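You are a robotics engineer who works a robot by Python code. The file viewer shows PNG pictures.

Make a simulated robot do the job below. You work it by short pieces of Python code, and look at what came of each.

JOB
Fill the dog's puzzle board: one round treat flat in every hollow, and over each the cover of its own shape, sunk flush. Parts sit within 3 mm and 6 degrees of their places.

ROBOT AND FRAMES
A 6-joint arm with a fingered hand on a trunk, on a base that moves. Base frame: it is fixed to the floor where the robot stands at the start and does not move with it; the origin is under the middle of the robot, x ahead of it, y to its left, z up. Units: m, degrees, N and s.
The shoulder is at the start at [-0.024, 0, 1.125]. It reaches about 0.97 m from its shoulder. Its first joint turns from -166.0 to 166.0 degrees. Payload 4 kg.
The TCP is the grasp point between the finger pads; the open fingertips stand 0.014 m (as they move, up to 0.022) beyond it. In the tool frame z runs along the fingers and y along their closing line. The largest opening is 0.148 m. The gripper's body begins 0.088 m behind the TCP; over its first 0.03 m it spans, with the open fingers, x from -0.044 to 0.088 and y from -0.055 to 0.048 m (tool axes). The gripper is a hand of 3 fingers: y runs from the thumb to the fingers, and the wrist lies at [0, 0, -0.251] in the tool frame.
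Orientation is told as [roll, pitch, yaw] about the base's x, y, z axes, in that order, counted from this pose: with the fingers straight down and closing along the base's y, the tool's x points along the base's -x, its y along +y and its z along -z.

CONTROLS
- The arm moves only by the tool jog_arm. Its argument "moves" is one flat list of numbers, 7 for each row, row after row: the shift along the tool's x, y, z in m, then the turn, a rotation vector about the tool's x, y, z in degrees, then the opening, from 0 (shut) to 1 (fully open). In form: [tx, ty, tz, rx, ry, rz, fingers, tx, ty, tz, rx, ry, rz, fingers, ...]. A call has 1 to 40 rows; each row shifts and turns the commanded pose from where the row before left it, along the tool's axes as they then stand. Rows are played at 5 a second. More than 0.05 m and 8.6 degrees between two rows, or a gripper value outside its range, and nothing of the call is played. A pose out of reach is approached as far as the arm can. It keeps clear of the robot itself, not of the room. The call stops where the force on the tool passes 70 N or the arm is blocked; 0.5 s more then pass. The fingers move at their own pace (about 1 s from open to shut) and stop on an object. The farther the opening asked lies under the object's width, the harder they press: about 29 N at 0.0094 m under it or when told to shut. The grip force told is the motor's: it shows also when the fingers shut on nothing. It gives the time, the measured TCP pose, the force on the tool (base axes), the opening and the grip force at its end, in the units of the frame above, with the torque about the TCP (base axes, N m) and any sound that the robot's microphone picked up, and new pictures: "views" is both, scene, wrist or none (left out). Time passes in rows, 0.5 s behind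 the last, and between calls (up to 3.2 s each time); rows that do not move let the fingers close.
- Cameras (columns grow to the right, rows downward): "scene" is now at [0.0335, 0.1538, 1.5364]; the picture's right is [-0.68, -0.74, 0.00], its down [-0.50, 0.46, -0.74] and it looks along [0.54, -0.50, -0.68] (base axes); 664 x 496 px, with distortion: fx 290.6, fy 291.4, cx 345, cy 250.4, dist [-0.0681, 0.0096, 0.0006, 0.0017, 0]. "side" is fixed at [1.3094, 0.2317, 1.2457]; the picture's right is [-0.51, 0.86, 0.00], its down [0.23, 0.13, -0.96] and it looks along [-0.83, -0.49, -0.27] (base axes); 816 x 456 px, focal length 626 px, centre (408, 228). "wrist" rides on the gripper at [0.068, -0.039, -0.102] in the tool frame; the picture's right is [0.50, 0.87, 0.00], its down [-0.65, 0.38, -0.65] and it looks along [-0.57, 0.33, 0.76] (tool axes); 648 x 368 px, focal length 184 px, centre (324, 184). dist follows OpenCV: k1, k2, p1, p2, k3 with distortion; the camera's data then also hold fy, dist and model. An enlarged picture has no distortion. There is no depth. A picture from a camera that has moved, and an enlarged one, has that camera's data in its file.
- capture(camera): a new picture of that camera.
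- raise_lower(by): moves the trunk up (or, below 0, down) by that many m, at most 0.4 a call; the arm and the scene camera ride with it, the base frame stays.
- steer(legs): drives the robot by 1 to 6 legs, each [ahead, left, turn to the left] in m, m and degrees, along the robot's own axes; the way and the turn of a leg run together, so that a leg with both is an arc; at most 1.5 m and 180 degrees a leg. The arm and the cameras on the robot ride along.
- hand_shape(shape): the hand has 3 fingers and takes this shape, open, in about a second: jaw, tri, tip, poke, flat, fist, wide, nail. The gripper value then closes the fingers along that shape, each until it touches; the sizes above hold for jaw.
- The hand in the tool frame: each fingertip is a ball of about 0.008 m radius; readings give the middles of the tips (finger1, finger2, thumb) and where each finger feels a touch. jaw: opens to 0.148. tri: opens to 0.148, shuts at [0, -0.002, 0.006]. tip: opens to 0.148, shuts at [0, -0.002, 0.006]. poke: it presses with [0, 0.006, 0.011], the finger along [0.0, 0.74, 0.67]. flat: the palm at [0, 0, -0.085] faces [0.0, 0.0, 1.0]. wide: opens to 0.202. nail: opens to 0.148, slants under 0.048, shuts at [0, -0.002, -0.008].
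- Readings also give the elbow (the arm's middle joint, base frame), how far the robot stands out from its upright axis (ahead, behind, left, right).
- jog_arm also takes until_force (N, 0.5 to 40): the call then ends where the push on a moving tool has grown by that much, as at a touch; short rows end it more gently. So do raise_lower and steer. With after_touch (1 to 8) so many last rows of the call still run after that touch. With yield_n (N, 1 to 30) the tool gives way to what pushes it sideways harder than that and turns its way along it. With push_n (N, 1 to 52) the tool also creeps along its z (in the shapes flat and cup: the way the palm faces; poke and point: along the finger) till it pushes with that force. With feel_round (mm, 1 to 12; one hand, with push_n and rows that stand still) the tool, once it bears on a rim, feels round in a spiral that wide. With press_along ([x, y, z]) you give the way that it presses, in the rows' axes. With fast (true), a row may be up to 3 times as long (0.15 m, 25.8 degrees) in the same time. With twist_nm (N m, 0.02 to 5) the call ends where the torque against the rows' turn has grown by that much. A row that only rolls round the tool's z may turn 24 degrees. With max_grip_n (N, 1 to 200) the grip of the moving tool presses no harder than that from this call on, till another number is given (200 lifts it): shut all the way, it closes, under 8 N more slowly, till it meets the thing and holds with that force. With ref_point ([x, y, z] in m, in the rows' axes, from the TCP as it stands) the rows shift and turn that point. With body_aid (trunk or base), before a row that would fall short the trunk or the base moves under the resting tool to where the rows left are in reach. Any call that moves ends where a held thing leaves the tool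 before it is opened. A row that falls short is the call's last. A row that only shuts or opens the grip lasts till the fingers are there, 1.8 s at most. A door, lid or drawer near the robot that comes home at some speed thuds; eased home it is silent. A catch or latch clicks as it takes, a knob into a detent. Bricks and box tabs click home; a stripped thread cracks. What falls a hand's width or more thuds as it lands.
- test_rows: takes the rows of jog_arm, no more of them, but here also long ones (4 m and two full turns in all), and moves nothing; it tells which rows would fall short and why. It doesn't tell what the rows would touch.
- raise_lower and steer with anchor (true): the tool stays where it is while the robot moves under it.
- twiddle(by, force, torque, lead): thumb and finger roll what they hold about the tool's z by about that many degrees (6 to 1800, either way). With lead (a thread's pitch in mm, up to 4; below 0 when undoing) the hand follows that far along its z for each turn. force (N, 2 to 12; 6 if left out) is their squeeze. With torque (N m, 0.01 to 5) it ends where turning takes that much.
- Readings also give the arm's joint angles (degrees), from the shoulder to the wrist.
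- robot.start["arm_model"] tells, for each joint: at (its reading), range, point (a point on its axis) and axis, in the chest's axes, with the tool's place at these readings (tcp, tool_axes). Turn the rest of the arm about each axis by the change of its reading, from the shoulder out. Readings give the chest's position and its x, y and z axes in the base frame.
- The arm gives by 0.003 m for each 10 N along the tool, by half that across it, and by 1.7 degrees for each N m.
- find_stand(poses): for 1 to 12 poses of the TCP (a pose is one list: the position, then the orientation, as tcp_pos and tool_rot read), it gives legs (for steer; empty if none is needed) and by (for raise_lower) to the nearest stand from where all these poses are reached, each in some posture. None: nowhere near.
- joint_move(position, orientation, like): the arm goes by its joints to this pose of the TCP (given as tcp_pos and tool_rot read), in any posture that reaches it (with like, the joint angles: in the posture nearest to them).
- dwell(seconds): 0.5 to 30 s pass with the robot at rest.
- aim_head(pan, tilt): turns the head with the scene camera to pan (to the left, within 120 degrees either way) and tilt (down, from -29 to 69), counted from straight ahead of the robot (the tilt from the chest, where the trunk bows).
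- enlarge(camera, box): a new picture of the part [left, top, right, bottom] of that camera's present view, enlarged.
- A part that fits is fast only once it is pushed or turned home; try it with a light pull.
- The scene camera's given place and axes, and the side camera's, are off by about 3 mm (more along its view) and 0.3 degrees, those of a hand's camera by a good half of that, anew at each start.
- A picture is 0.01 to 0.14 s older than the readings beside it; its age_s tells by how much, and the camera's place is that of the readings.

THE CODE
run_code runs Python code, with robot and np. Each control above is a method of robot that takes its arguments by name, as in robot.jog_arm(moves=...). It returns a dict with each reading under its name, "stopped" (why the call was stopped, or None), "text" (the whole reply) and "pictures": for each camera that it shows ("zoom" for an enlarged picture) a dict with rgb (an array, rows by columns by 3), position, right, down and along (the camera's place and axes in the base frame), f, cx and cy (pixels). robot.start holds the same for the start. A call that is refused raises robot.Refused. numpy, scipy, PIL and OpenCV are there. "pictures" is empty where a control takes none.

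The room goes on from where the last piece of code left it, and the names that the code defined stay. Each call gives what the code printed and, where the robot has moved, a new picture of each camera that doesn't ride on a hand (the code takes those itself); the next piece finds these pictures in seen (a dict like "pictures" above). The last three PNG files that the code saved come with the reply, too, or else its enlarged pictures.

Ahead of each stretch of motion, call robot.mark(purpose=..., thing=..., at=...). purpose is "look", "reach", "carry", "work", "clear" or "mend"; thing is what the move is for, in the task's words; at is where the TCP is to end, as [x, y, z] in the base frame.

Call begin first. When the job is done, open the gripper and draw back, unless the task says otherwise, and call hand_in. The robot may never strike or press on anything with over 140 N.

Request:
begin()

```text
The code runs in /workdir/runs/start0.
t: 0.0
tcp_pos: [0.0911, -0.3335, 1.1545]
tool_rot: [0.1, 0.0, 0.0]
wrist_force: [-0.2, 0.1, -0.5]
wrist_torque: [-0.02, 0.02, 0.0]
opening: 0.1478
finger_force: 0.0
shape: jaw
fingertips: [[0.071, 0.0415, 0.0063], [-0.0713, 0.0409, 0.0057], [-0.0003, -0.0818, 0.0067]]
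joint angles: [77.0, -5.1, 0.0, 115.2, 8.0, 68.3, -169.9]
elbow: [0.0254, -0.0035, 1.498]
trunk travel left (down, up): [-0.275, 0.042]
robot x, y, heading: [-0.0014, -0.0018, -0.2]
stands out: [0.26, 0.278, 0.361, 0.424]
chest position: [-0.0534, 0.0007, 1.1284]
chest axes: [[0.9912, 0.0, -0.1322], [0.0, 1.0, 0.0], [0.1322, 0.0, 0.9912]]
head pan, tilt: [-42.5, 42.6]
at 0 s; pictures: scene, side
```

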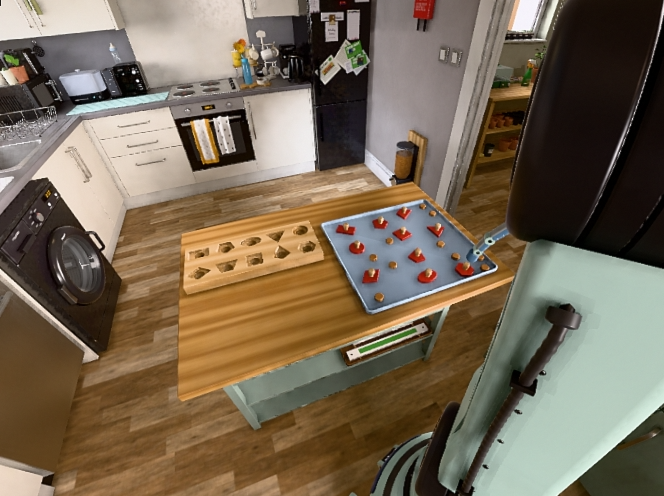

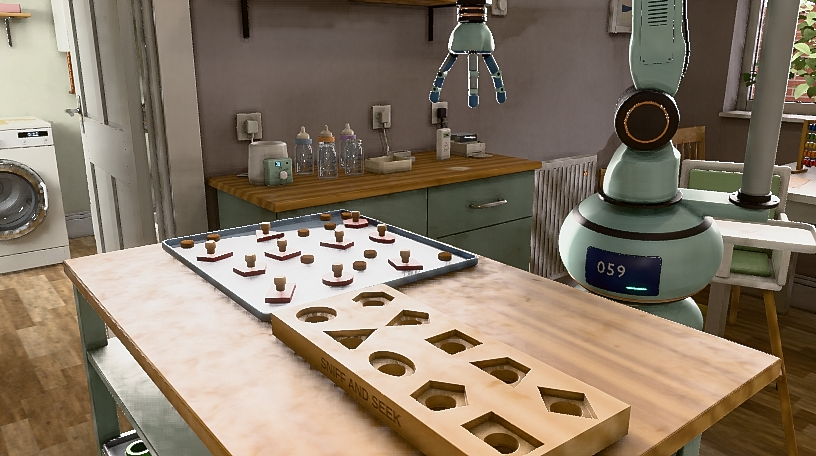

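```python
import numpy as np, cv2, json
from PIL import Image
print(robot.start.keys())
for k,v in robot.start.items():
    if k!='pictures': print(k, v)
for k,p in robot.start['pictures'].items():
    print(k,{a:(b if a!='rgb' else b.shape) for a,b in p.items()})
r=robot.enlarge(camera='scene', box=[175,205,335,305])
Image.fromarray(r['pictures']['zoom']['rgb']).save('a.png')
print({a:(b if a!='rgb' else b.shape) for a,b in r['pictures']['zoom'].items()})
r=robot.enlarge(camera='scene', box=[315,190,505,320])
Image.fromarray(r['pictures']['zoom']['rgb']).save('b.png')
r=robot.capture(camera='wrist')
Image.fromarray(r['pictures']['wrist']['rgb']).save('c.png')
print({a:(b if a!='rgb' else b.shape) for a,b in r['pictures']['wrist'].items()})
```

```text
dict_keys(['stopped', 'text', 't', 'tcp_pos', 'tool_rot', 'wrist_force', 'wrist_torque', 'opening', 'finger_force', 'shape', 'fingertips', 'joint angles', 'elbow', 'trunk travel left (down, up)', 'robot x, y, heading', 'stands out', 'chest position', 'chest axes', 'head pan, tilt', 'pictures', 'arm_model'])
stopped None
text t: 0.0
tcp_pos: [0.0911, -0.3335, 1.1545]
tool_rot: [0.1, 0.0, 0.0]
wrist_force: [-0.2, 0.1, -0.5]
wrist_torque: [-0.02, 0.02, 0.0]
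opening: 0.1478
finger_force: 0.0
shape: jaw
fingertips: [[0.071, 0.0415, 0.0063], [-0.0713, 0.0409, 0.0057], [-0.0003, -0.0818, 0.0067]]
joint angles: [77.0, -5.1, 0.0, 115.2, 8.0, 68.3, -169.9]
elbow: [0.0254, -0.0035, 1.498]
trunk travel left (down, up): [-0.275, 0.042]
robot x, y, heading: [-0.0014, -0.0018, -0.2]
stands out: [0.26, 0.278, 0.361, 0.424]
chest position: [-0.0534, 0.0007, 1.1284]
chest axes: [[0.9912, 0.0, -0.1322], [0.0, 1.0, 0.0], [0.1322, 0.0, 0.9912]]
head pan, tilt: [-42.5, 42.6]
t 0.0
tcp_pos [0.0911, -0.3335, 1.1545]
tool_rot [0.1, 0.0, 0.0]
wrist_force [-0.2, 0.1, -0.5]
wrist_torque [-0.02, 0.02, 0.0]
opening 0.1478
finger_force 0.0
shape jaw
fingertips [[0.071, 0.0415, 0.0063], [-0.0713, 0.0409, 0.0057], [-0.0003, -0.0818, 0.0067]]
joint angles [77.0, -5.1, 0.0, 115.2, 8.0, 68.3, -169.9]
elbow [0.0254, -0.0035, 1.498]
trunk travel left (down, up) [-0.275, 0.042]
robot x, y, heading [-0.0014, -0.0018, -0.2]
stands out [0.26, 0.278, 0.361, 0.424]
chest position [-0.0534, 0.0007, 1.1284]
chest axes [[0.9912, 0.0, -0.1322], [0.0, 1.0, 0.0], [0.1322, 0.0, 0.9912]]
head pan, tilt [-42.5, 42.6]
arm_model {'at': [77.02, -5.1, 0.0, 115.22, 8.02, 68.34, -169.9], 'range': [[-164.0, 164.0], [-84.0, 118.0], [0.0, 0.0], [2.0, 147.0], [-164.0, 164.0], [-115.0, 115.0], [-172.0, 172.0]], 'point': [[0.03, 0.0, -0.1675], [0.03, 0.0, 0.0], [0.0278, 0.0097, 0.1119], [0.031, -0.0045, 0.3763], [0.0573, -0.1184, 0.3739], [0.1069, -0.3335, 0.2931], [0.1162, -0.3335, 0.2237]], 'axis': [[0.0, 0.0, -1.0], [0.9744, 0.2247, 0.0], [0.0, 0.0, 0.0], [0.9744, 0.2247, 0.0], [0.2109, -0.9149, -0.3441], [0.9757, 0.1757, 0.131], [0.1331, -0.0001, -0.9911]], 'slides': [False, False, False, False, False, False, False], 'tcp': [0.1402, -0.3335, 0.0446], 'tool_axes': [[-0.9911, -0.0003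, -0.1331], [-0.0003, 1.0, -0.0001], [0.1331, -0.0001, -0.9911]]}
scene {'position': array([0.0335, 0.1538, 1.5364]), 'right': array([-0.6762, -0.7367,  0.    ]), 'down': array([-0.4991,  0.4581, -0.7356]), 'along': array([ 0.5419, -0.4974, -0.6774]), 'f': 290.6, 'cx': 345.0, 'cy': 250.4, 'fy': 291.4, 'dist': array([-0.0681,  0.0096,  0.0006,  0.0017,  0.    ]), 'model': 'radial', 'age_s': 0.029, 'rgb': (496, 664, 3)}
wrist {'position': array([ 0.0227, -0.3727,  1.2571]), 'right': array([-5.015e-01,  8.652e-01, -5.000e-04]), 'down': array([0.6536, 0.3792, 0.655 ]), 'along': array([ 0.567 ,  0.3281, -0.7556]), 'f': 183.8, 'cx': 324.0, 'cy': 184.0, 'age_s': 0.029, 'rgb': (368, 648, 3)}
side {'position': array([1.3094, 0.2317, 1.2457]), 'right': array([-0.5057,  0.8627,  0.    ]), 'down': array([ 0.2295,  0.1346, -0.964 ]), 'along': array([-0.8316, -0.4875, -0.2661]), 'f': 626.4, 'cx': 408.0, 'cy': 228.0, 'age_s': 0.094, 'rgb': (456, 816, 3)}
{'position': array([0.0335, 0.1538, 1.5364]), 'right': array([-0.6762, -0.7367,  0.    ]), 'down': array([-0.4991,  0.4581, -0.7356]), 'along': array([ 0.5419, -0.4974, -0.6774]), 'f': 1169.7, 'cx': 704.3, 'cy': 230.1, 'age_s': 0.029, 'rgb': (498, 664, 3)}
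{'position': array([ 0.0227, -0.3727,  1.2571]), 'right': array([-5.015e-01,  8.652e-01, -5.000e-04]), 'down': array([0.6536, 0.3792, 0.655 ]), 'along': array([ 0.567 ,  0.3281, -0.7556]), 'f': 183.8, 'cx': 324.0, 'cy': 184.0, 'age_s': 0.029, 'rgb': (368, 648, 3)}
at 0 s; pictures: a.png, b.png, c.png
```

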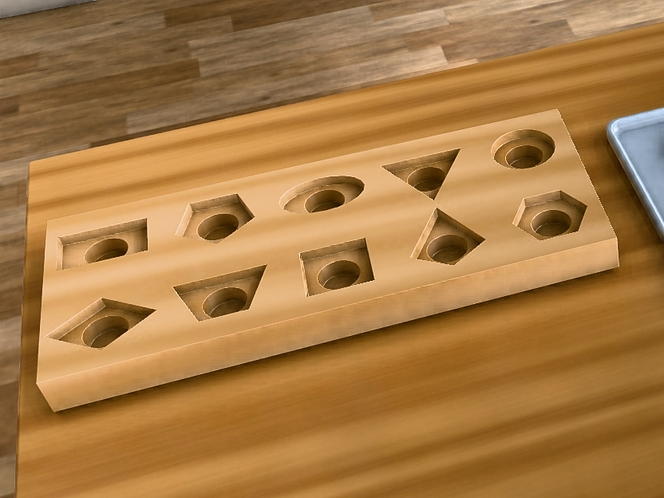

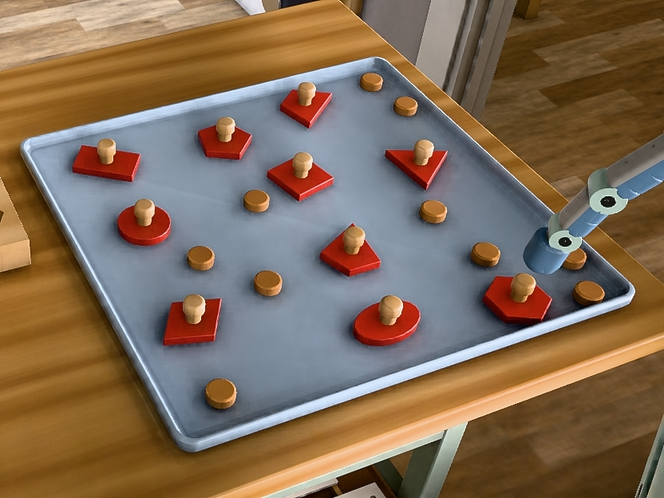

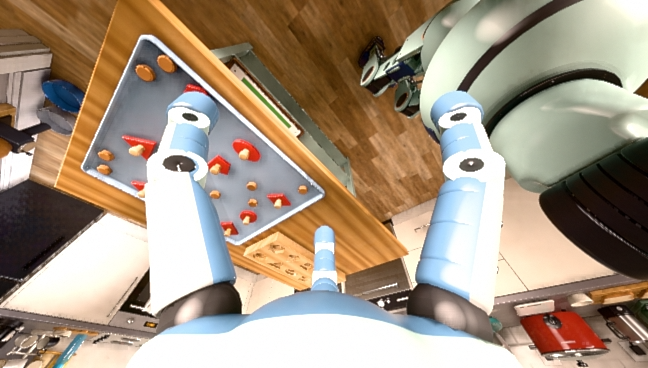

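```python
import os,pickle
print(os.getcwd())
Z={}
def zoom(cam,box,name):
    r=robot.enlarge(camera=cam, box=list(box))
    p=r['pictures']['zoom']; Z[name]=p
    Image.fromarray(p['rgb']).save(name+'.png')
    return p
p=zoom('side',[255,270,645,456],'side_board')
print(p['rgb'].shape,p['f'])
p=zoom('side',[150,195,490,330],'side_tray')
print(p['rgb'].shape,p['f'])
p=zoom('side',[260,275,440,375],'side_b1')
print(p['rgb'].shape,p['f'])
```

```text
/workdir/runs/start0
(456, 816, 3) 1310.7
(456, 816, 3) 1503.4
(456, 816, 3) 2839.8
at 0 s; pictures: side_board.png, side_tray.png, side_b1.png
```

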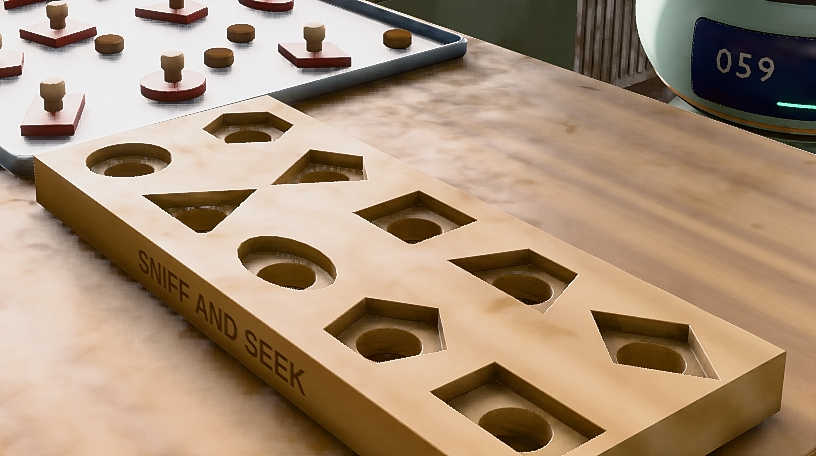

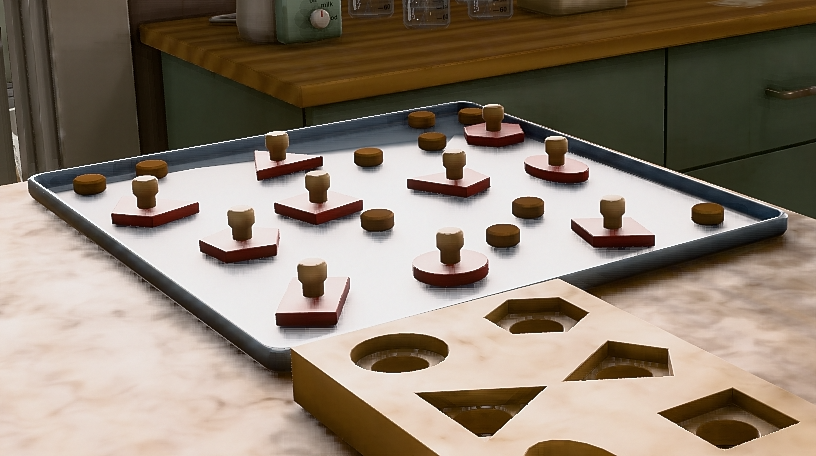

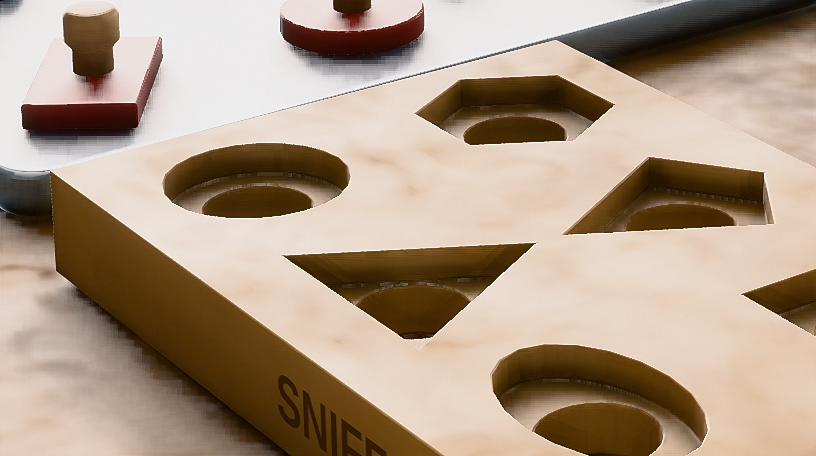

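```python
def ray(p,u,v):
    if 'dist' in p and p.get('dist') is not None and np.any(p['dist']):
        K=np.array([[p['f'],0,p['cx']],[0,p.get('fy',p['f']),p['cy']],[0,0,1]])
        x,y=cv2.undistortPoints(np.array([[[u,v]]],float),K,np.array(p['dist'],float))[0,0]
    else:
        x=(u-p['cx'])/p['f']; y=(v-p['cy'])/p.get('fy',p['f'])
    d=x*np.array(p['right'])+y*np.array(p['down'])+np.array(p['along'])
    return np.array(p['position'],float), d/np.linalg.norm(d)
def tri(*obs):
    A=np.zeros((3,3));b=np.zeros(3);rs=[]
    for p,u,v in obs:
        o,d=ray(p,u,v);M=np.eye(3)-np.outer(d,d);A+=M;b+=M@o;rs.append((o,M))
    X=np.linalg.solve(A,b)
    return X,[np.linalg.norm(M@(X-o)) for o,M in rs]
def onz(p,u,v,z):
    o,d=ray(p,u,v); return o+d*(z-o[2])/d[2]
def proj(p,X):
    X=np.asarray(X,float); D=X-np.array(p['position'])
    z=D@np.array(p['along']); x=D@np.array(p['right'])/z; y=D@np.array(p['down'])/z
    if p.get('dist') is not None and np.any(p['dist']):
        k1,k2,p1,p2,k3=p['dist']; r2=x*x+y*y; f=1+k1*r2+k2*r2**2+k3*r2**3
        x,y=x*f+2*p1*x*y+p2*(r2+2*x*x), y*f+p1*(r2+2*y*y)+2*p2*x*y
    return np.stack([p['f']*x+p['cx'],p.get('fy',p['f'])*y+p['cy']],-1)
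sb=zoom('scene',[175,205,335,305],'sc_board'); st=zoom('scene',[315,190,505,320],'sc_tray')
np.set_printoptions(precision=4,suppress=True,linewidth=150)
for a,b in [((557,109),(36,157)),((617,237),(268,96)),((37,381),(786,351)),((55,412),(780,411)),((460,149),(143,195)),((382,168),(202,234)),((433,199),(256,189)),((366,238),(419,190)),((266,264),(528,248)),((48,335),(719,379))]:
    print(tri((sb,*a),(Z['side_board'],*b)))
print()
for a,b in [((106,143),(312,262)),((145,204),(450,231)),((194,299),(612,197)),((226,121),(241,209)),((307,86),(145,179)),((424,143),(276,133)),((523,278),(493,106)),((220,389),(707,207)),((371,78),(89,177))]:
    print(tri((st,*a),(Z['side_tray'],*b)))
```

```text
(array([ 0.735 , -0.3136,  0.9153]), [np.float64(0.0003855832804817227), np.float64(0.0003855832804816003)])
(array([ 0.5692, -0.2456,  0.9164]), [np.float64(0.0003898366744095905), np.float64(0.0003898366744097302)])
(array([0.7283, 0.1417, 0.9144]), [np.float64(0.0024104812691607014), np.float64(0.002410481269160742)])
(array([0.7273, 0.1418, 0.8817]), [np.float64(0.0022831038845617375), np.float64(0.0022831038845617974)])
(array([ 0.7461, -0.2194,  0.9152]), [np.float64(0.000884648734943552), np.float64(0.0008846487349434176)])
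(array([ 0.7702, -0.1586,  0.9148]), [np.float64(0.0019170225127327029), np.float64(0.0019170225127327794)])
(array([ 0.7056, -0.1663,  0.9158]), [np.float64(0.00046095664405919253), np.float64(0.00046095664405911653)])
(array([ 0.6768, -0.0834,  0.9308]), [np.float64(0.011700562313191495), np.float64(0.011700562313191517)])
(array([ 0.7047, -0.0103,  0.927 ]), [np.float64(0.0169228155837551), np.float64(0.01692281558375522)])
(array([0.7668, 0.1203, 0.9139]), [np.float64(0.002463016746034471), np.float64(0.002463016746034476)])

(array([ 0.6271, -0.3949,  0.9176]), [np.float64(0.0009585799468854358), np.float64(0.0009585799468854564)])
(array([ 0.5319, -0.3571,  0.9177]), [np.float64(0.0002335065913397075), np.float64(0.00023350659133972225)])
(array([ 0.4136, -0.2997,  0.9194]), [np.float64(0.00023028681282595453), np.float64(0.00023028681282589742)])
(array([ 0.5695, -0.512 ,  0.9181]), [np.float64(0.0008121798051373537), np.float64(0.0008121798051372686)])
(array([ 0.5533, -0.6251,  0.9185]), [np.float64(0.0012939135915106387), np.float64(0.0012939135915105463)])
(array([ 0.4067, -0.6295,  0.9204]), [np.float64(0.0008509842254075874), np.float64(0.0008509842254072085)])
(array([ 0.2371, -0.5281,  0.9206]), [np.float64(0.00011729252179972118), np.float64(0.00011729252179994814)])
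(array([ 0.3431, -0.258 ,  0.8988]), [np.float64(7.182410785444323e-06), np.float64(7.182410785482882e-06)])
(array([ 0.5301, -0.7151,  0.9001]), [np.float64(0.001756540832902986), np.float64(0.0017565408329032665)])
at 0 s; pictures: sc_board.png, sc_tray.png
```

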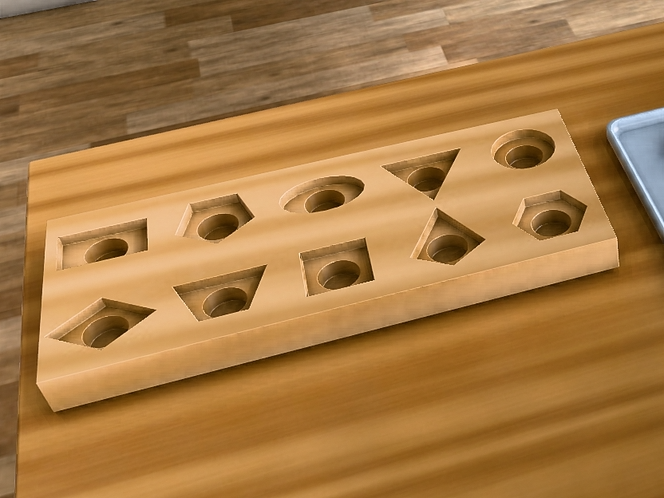

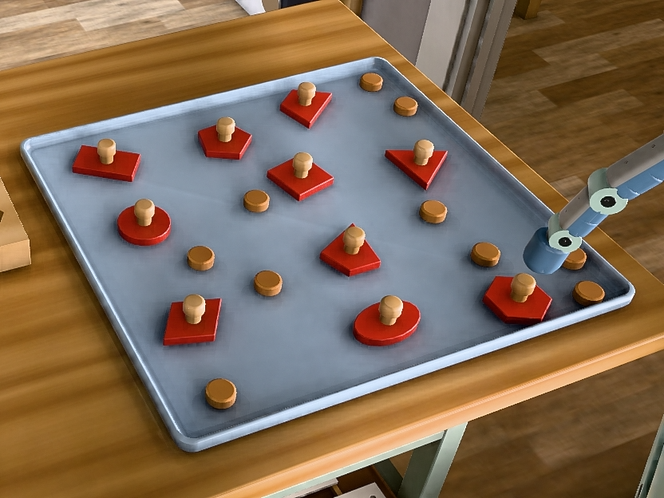

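```python
def tiles(cam,box,w,h):
    out=[]
    l,t,r_,b=box
    nx=int(np.ceil((r_-l-w)/(w*0.85)))+1; ny=int(np.ceil((b-t-h)/(h*0.85)))+1
    for y in np.linspace(t,b-h,max(ny,1)):
        for x in np.linspace(l,r_-w,max(nx,1)):
            out.append(robot.enlarge(camera=cam,box=[int(x),int(y),int(x)+w,int(y)+h])['pictures']['zoom'])
    return out
def rect(ps,c,ex,ey,W,H,res,z):
    # image col along ex, row along ey
    if isinstance(ps,dict): ps=[ps]
    u,v=np.meshgrid((np.arange(W)-W/2+.5)*res,(np.arange(H)-H/2+.5)*res)
    P=np.stack([c[0]+u*ex[0]+v*ey[0],c[1]+u*ex[1]+v*ey[1],np.full_like(u,z)],-1)
    out=np.zeros((H,W,3),np.uint8);best=np.full((H,W),-1e9)
    for p in ps:
        q=proj(p,P.reshape(-1,3)).reshape(H,W,2).astype(np.float32)
        h,w=p['rgb'].shape[:2]
        sc=np.minimum(np.minimum(q[...,0],w-q[...,0]),np.minimum(q[...,1],h-q[...,1]))
        im=cv2.remap(np.ascontiguousarray(p['rgb']),q[...,0]-0.5,q[...,1]-0.5,cv2.INTER_LINEAR)
        m=(sc>best)&(sc>0); out[m]=im[m]; best[m]=sc[m]
    return out
def save(im,n): Image.fromarray(im).save(n+'.png')
T_sc=tiles('scene',[175,190,505,320],110,82)
T_sd=tiles('side',[150,195,645,456],136,76)
print(len(T_sc),len(T_sd))
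S0=robot.start['pictures']
im=rect(S0['scene'],(0.4,-0.2),(0,-1),(-1,0),800,700,0.002,0.882)
for x in np.arange(-0.2,1.11,0.1):
    r_=int((0.4-x)/0.002+350); cv2.line(im,(0,r_),(799,r_),(255,255,255),1); cv2.putText(im,'%.1f'%x,(2,r_),0,0.4,(255,255,0),1)
for y in np.arange(-1,0.61,0.1):
    c_=int((-0.2-y)/0.002+400); cv2.line(im,(c_,0),(c_,699),(255,255,255),1); cv2.putText(im,'%.1f'%y,(c_,12),0,0.4,(255,255,0),1)
save(im,'a')
for u,v in [(179,400),(514,277),(181,234),(412,182)]: print(onz(S0['scene'],u,v,0.882))
e=np.array([0.7283-0.5692,0.1417+0.2456]);e/=np.linalg.norm(e); print(e,np.degrees(np.arctan2(e[1],e[0])))
EX=-e; EY=np.array([EX[1],-EX[0]]); print(EX,EY)
bc=(np.array([0.735,-0.3136])+np.array([0.7283,0.1417]))/2
a=rect(T_sc,bc,EX,EY,1150,520,0.0004,0.915);b=rect(T_sd,bc,EX,EY,1150,520,0.0004,0.915)
save(np.vstack([a,b]),'b')
```

```text
8 20
[0.4481 0.2683 0.882 ]
[ 0.1161 -0.6289  0.882 ]
[1.0253 0.0533 0.882 ]
[ 0.6873 -0.8555  0.882 ]
[0.38  0.925] 67.66750101346085
[-0.38  -0.925] [-0.925  0.38 ]
at 0 s; pictures: a.png, b.png
```

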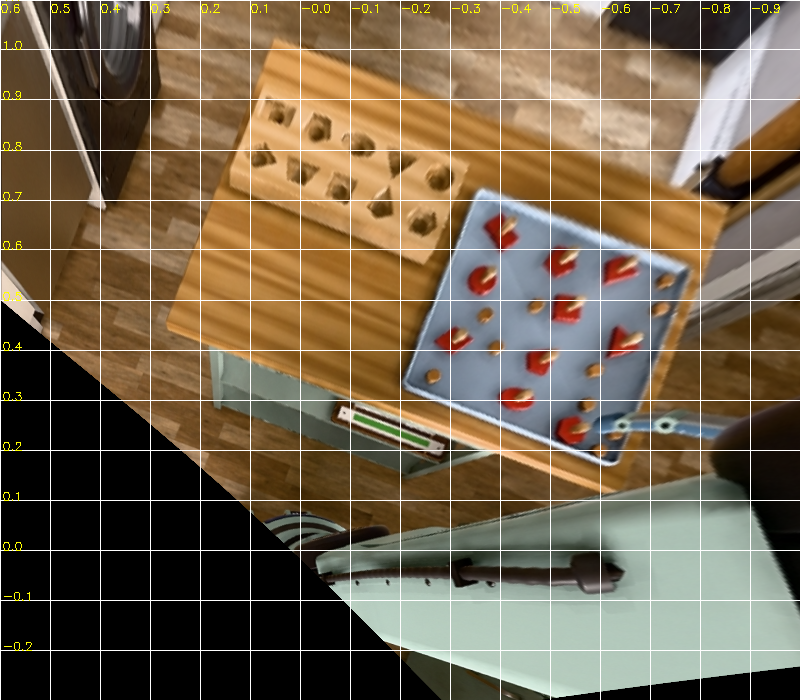

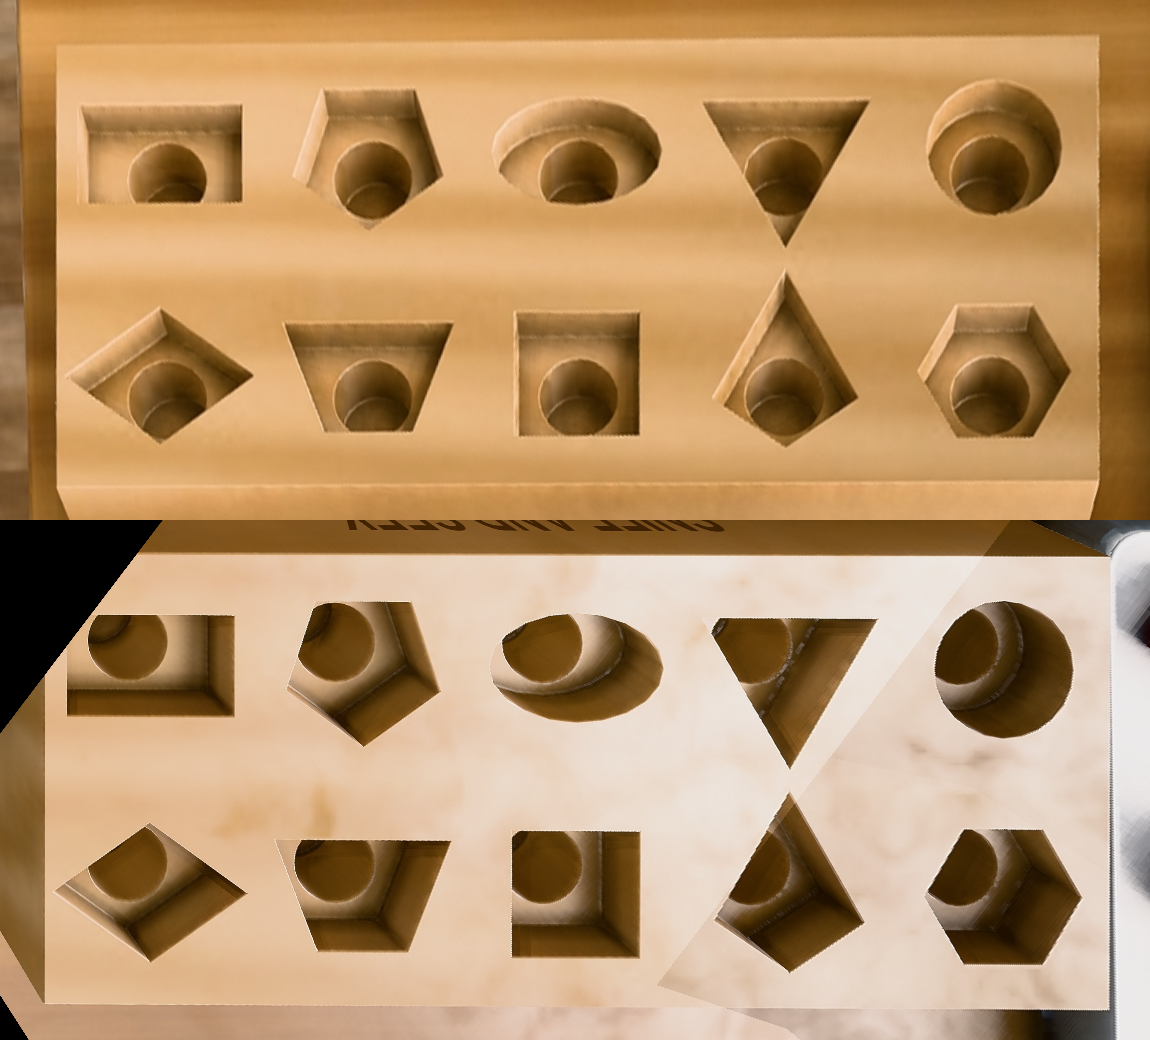

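```python
tc=np.array([0.445,-0.487])
a=rect(T_sc,tc,EX,EY,1150,1150,0.0004,0.897);b=rect(T_sd,tc,EX,EY,1150,1150,0.0004,0.897)
save(a,'a');save(b,'b')
p=zoom('side',[240,255,320,310],'c')
```

```text
at 0 s; pictures: a.png, b.png, c.png
```

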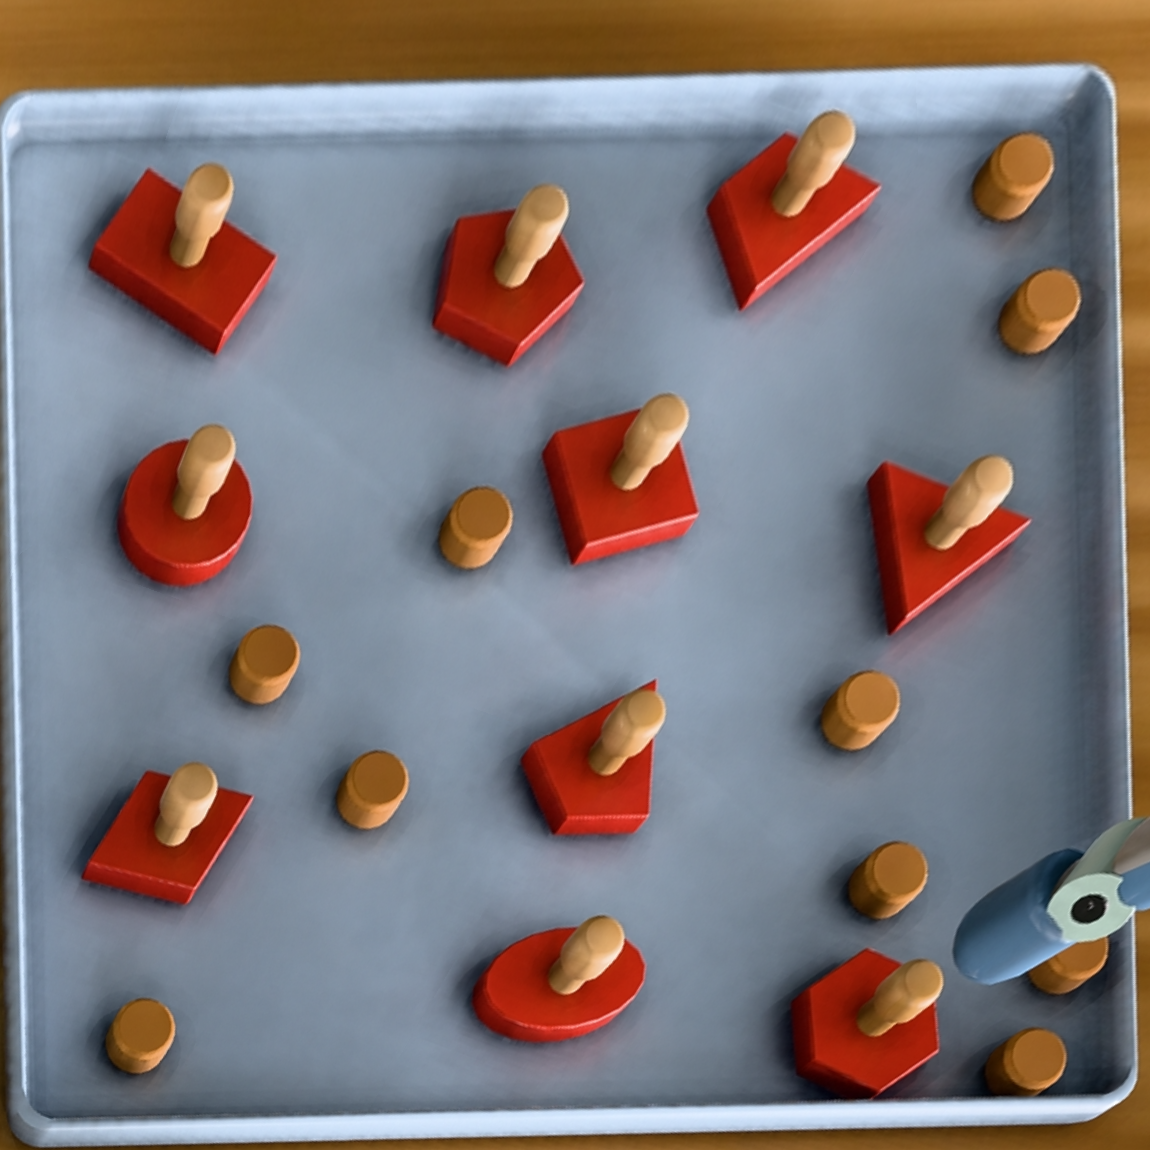

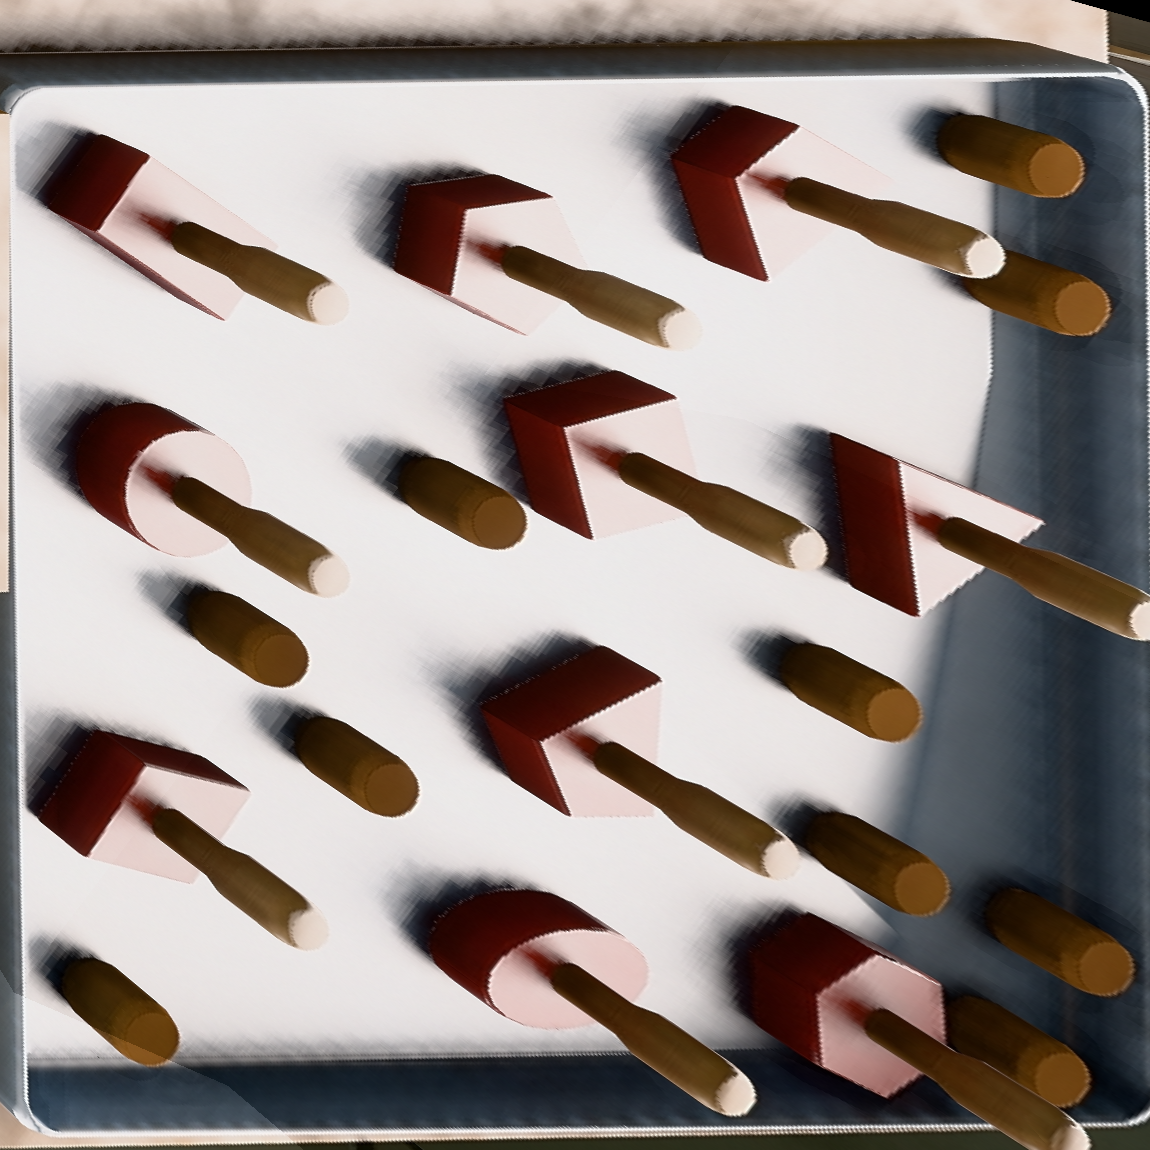

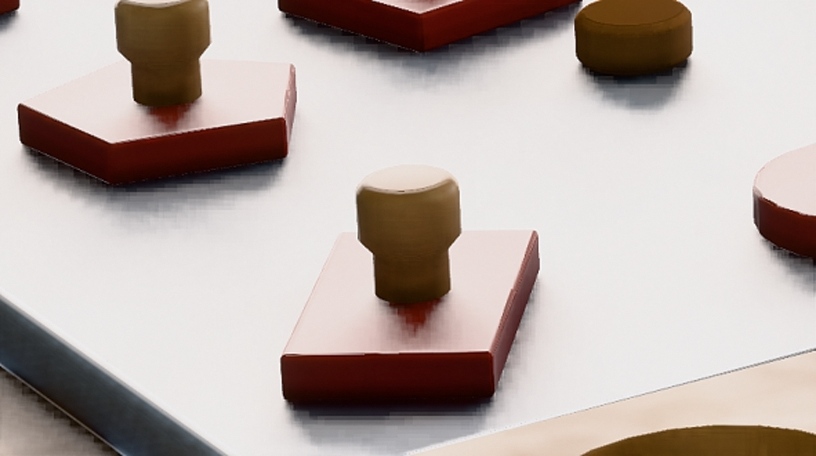

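```python
def rp(c,col,row,W,H,res=0.0004): return np.array(c)+(col-W/2)*res*EX+(row-H/2)*res*EY
pts=[rp(bc,160,153,1150,520),rp(bc,160,375,1150,520),rp(bc,995,148,1150,520),rp(tc,1025,165,1150,1150),rp(tc,1035,1058,1150,1150),rp(tc,790,200,1150,1150),rp(tc,143,1028,1150,1150)]
print(np.array(pts))
for z in (0.90,0.96):
  for yaw in (0,90,180,-90):
    r=robot.find_stand(poses=[[p[0],p[1],z,0,0,yaw] for p in pts]); print(z,yaw,r['text'])
zoom('wrist',[300,0,560,147],'a');zoom('scene',[200,290,480,496],'b');zoom('side',[400,0,560,120],'c')
```

```text
[[ 0.8343  0.0513]
 [ 0.7522  0.0851]
 [ 0.7093 -0.2584]
 [ 0.5283 -0.7158]
 [ 0.1964 -0.5838]
 [ 0.5511 -0.6235]
 [ 0.3431 -0.2583]]
0.9 0 legs: None
by: None
0.9 90 legs: None
by: None
0.9 180 legs: None
by: None
0.9 -90 legs: None
by: None
0.96 0 legs: None
by: None
0.96 90 legs: None
by: None
0.96 180 legs: None
by: None
0.96 -90 legs: None
by: None
at 0 s; pictures: scene, side, a.png, b.png, c.png
```

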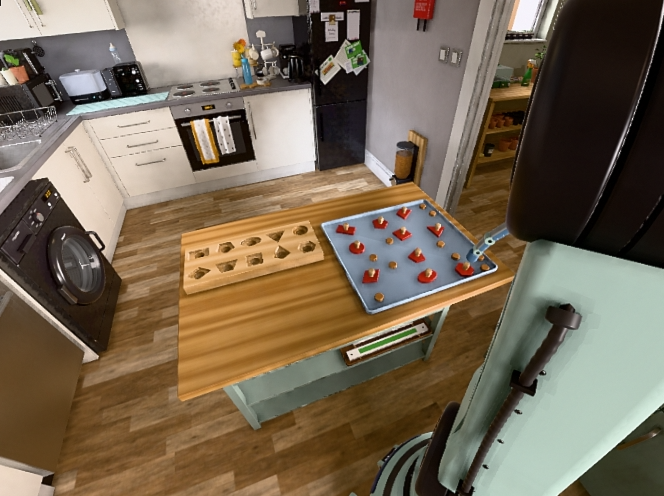

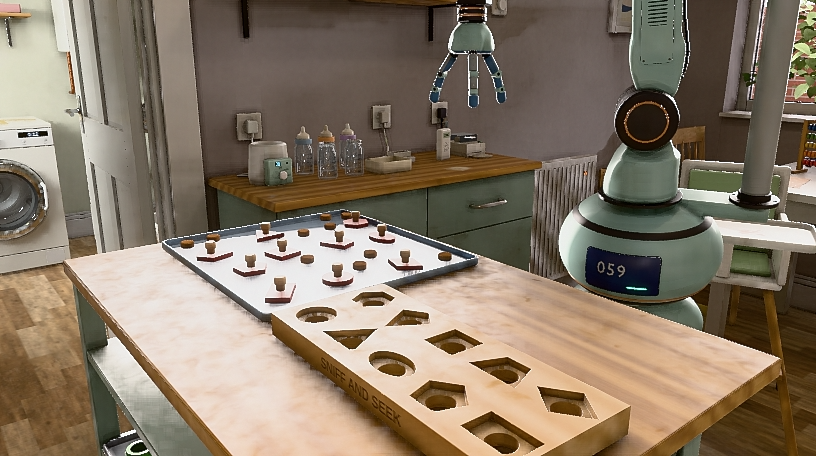

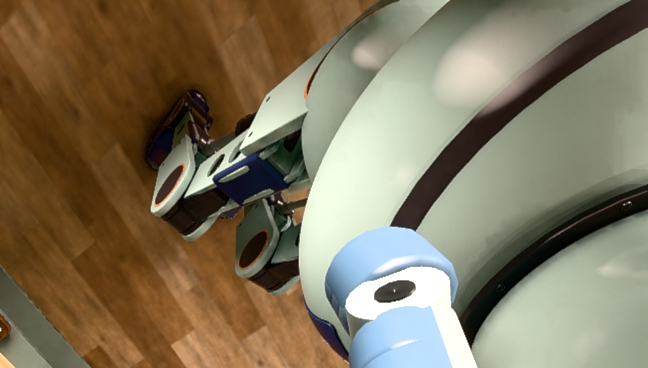

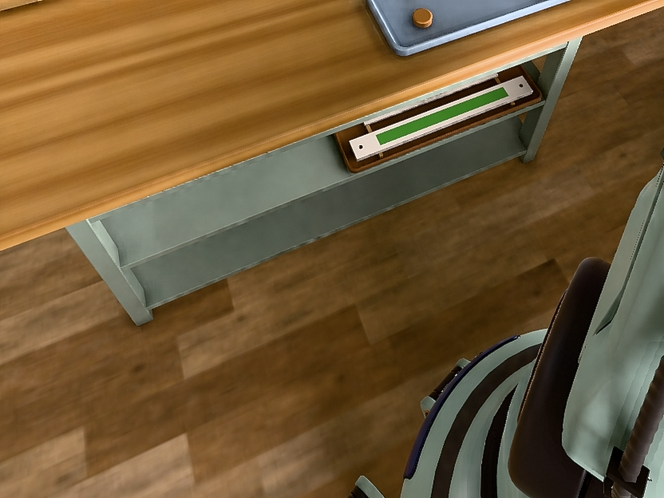

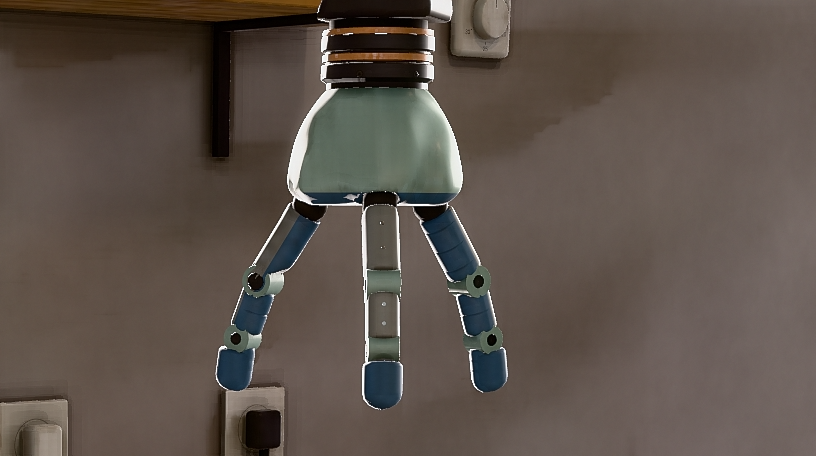

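```python
from scipy.spatial.transform import Rotation as Rot
AM=robot.start['arm_model']
def fk(q):
    R=np.eye(3);t=np.zeros(3);pts=[]
    for i in range(7):
        ax=np.array(AM['axis'][i]);p=np.array(AM['point'][i])
        pts.append(R@p+t)
        if np.linalg.norm(ax)<.5: continue
        Ri=Rot.from_rotvec(ax/np.linalg.norm(ax)*np.radians(q[i]-AM['at'][i])).as_matrix()
        t=R@(p-Ri@p)+t;R=R@Ri
    return R@np.array(AM['tcp'])+t, R@np.array(AM['tool_axes']).T, np.array(pts)
for q4 in (2,10,20,30,60,115):
    q=list(AM['at']);q[3]=q4;_,_,P=fk(q);print(q4,np.linalg.norm(P[5]-P[1]))
print(fk([0]*7))
zb=Z['b'];za=Z['a']
print('leg foot L',onz(zb,140,324,0),'R',onz(zb,527,162,0))
n=np.array([0.938,-0.347]);tv=np.array([0.347,0.938])
for u,v in [(140,324),(152,318),(527,162)]:
    X=onz(zb,u,v,0);print(X[:2]@n,X[:2]@tv)
print('knees',tri((za,160,195),(zb,428,400)),tri((za,245,255),(zb,355,485)))
for name,ps in [('board',pts[:3]),('tray',pts[2:]),('farL',pts[:1]),('farR',pts[3:4]),('L+trap',[pts[1],pts[5]])]:
    r=robot.find_stand(poses=[[p[0],p[1],0.91,0,0,0] for p in ps]); print(name,r['text'])
```

```text
2 0.7212749418848575
10 0.7239506016865486
20 0.7223431642422431
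30 0.7152469272926049
60 0.6617753561821365
115 0.45168856535258073
(array([0.03  , 0.    , 0.9708]), array([[-0.0001, -1.    ,  0.    ],
       [ 1.    , -0.0001, -0.    ],
       [ 0.    , -0.    ,  1.    ]]), array([[ 0.03  ,  0.    , -0.1675],
       [ 0.03  ,  0.    ,  0.    ],
       [ 0.03  ,  0.    ,  0.1123],
       [ 0.068 , -0.    ,  0.3744],
       [ 0.0301, -0.    ,  0.485 ],
       [ 0.03  ,  0.    ,  0.7201],
       [ 0.03  , -0.    ,  0.7901]]))
leg foot L [0.6255 0.1907 0.    ] R [ 0.2918 -0.691   0.    ]
0.5205517716461031 0.3959783514998286
0.5221750765225225 0.3710111534186383
0.5134678188115546 -0.5469578183998278
knees (array([ 0.1072, -0.105 ,  0.2437]), [np.float64(0.011659765517651455), np.float64(0.01165976551765146)]) (array([0.1003, 0.0626, 0.3633]), [np.float64(0.014469934416318206), np.float64(0.014469934416318228)])
board legs: [[0.3, 0.15, 0.0]]
by: 0.0
tray legs: [[0.075, -0.3, 0.0]]
by: 0.0
farL legs: [[0.3, 0.15, 0.0]]
by: 0.0
farR legs: [[0.075, -0.375, 0.0]]
by: 0.0
L+trap legs: [[0.225, -0.075, 0.0], [0.0, 0.0, -15.0]]
by: 0.0
at 0 s; pictures: scene, side
```

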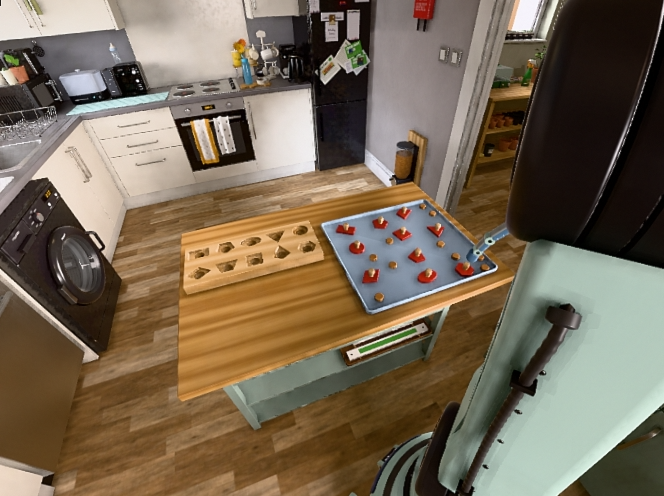

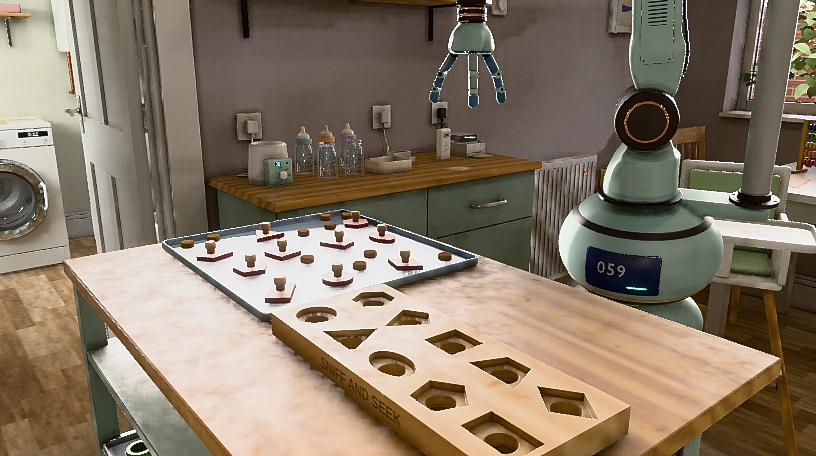

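```python
zb=zoom('scene',[350,400,460,482],'a')
ze=zoom('side',[540,180,740,330],'b')
zt=zoom('side',[420,240,470,270],'c')
for nm,box in [('e1',[160,370,220,415]),('e2',[470,255,530,300])]:
    zoom('scene',box,nm)
# table edge from the scene picture: find the edge along normals
def edge_pts(p,P0,P1,N=30,w=8):
    g=cv2.GaussianBlur(p['rgb'].astype(np.float32),(0,0),0.8)
    return g
im=rect(T_sc+[S0['scene']],(0.28,-0.18),EX,EY,1100,300,0.001,0.882)
save(im,'d')
for u,v in [(410,480),(425,420),(440,385),(470,357),(520,335)]:
    pb=robot.enlarge(camera='scene',box=[200,290,480,496])['pictures']['zoom'] if u==410 else pb
    print(onz(pb,u,v,0.87))
for u,v in [(782,362),(480,256),(65,261)]: X=onz(S0['side'],u,v,0.882);print(X,X[:2]@n,X[:2]@tv)
Image.open('a.png').save('a.png');Image.open('b.png').save('b.png');Image.open('c.png').save('c.png')
print(zt['f'])
```

```text
[0.0528 0.0683 0.87  ]
[0.0702 0.032  0.87  ]
[0.0776 0.005  0.87  ]
[ 0.0733 -0.0294  0.87  ]
[ 0.0538 -0.0752  0.87  ]
[0.4743 0.2751 0.882 ] 0.34947538129044625 0.42265621521887436
[ 0.2749 -0.218   0.882 ] 0.33349654511514615 -0.1091221337032
[ 0.6866 -0.8619  0.882 ] 0.9431322643762243 -0.5701622839762245
9521.7
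at 0 s; pictures: a.png, b.png, c.png
```

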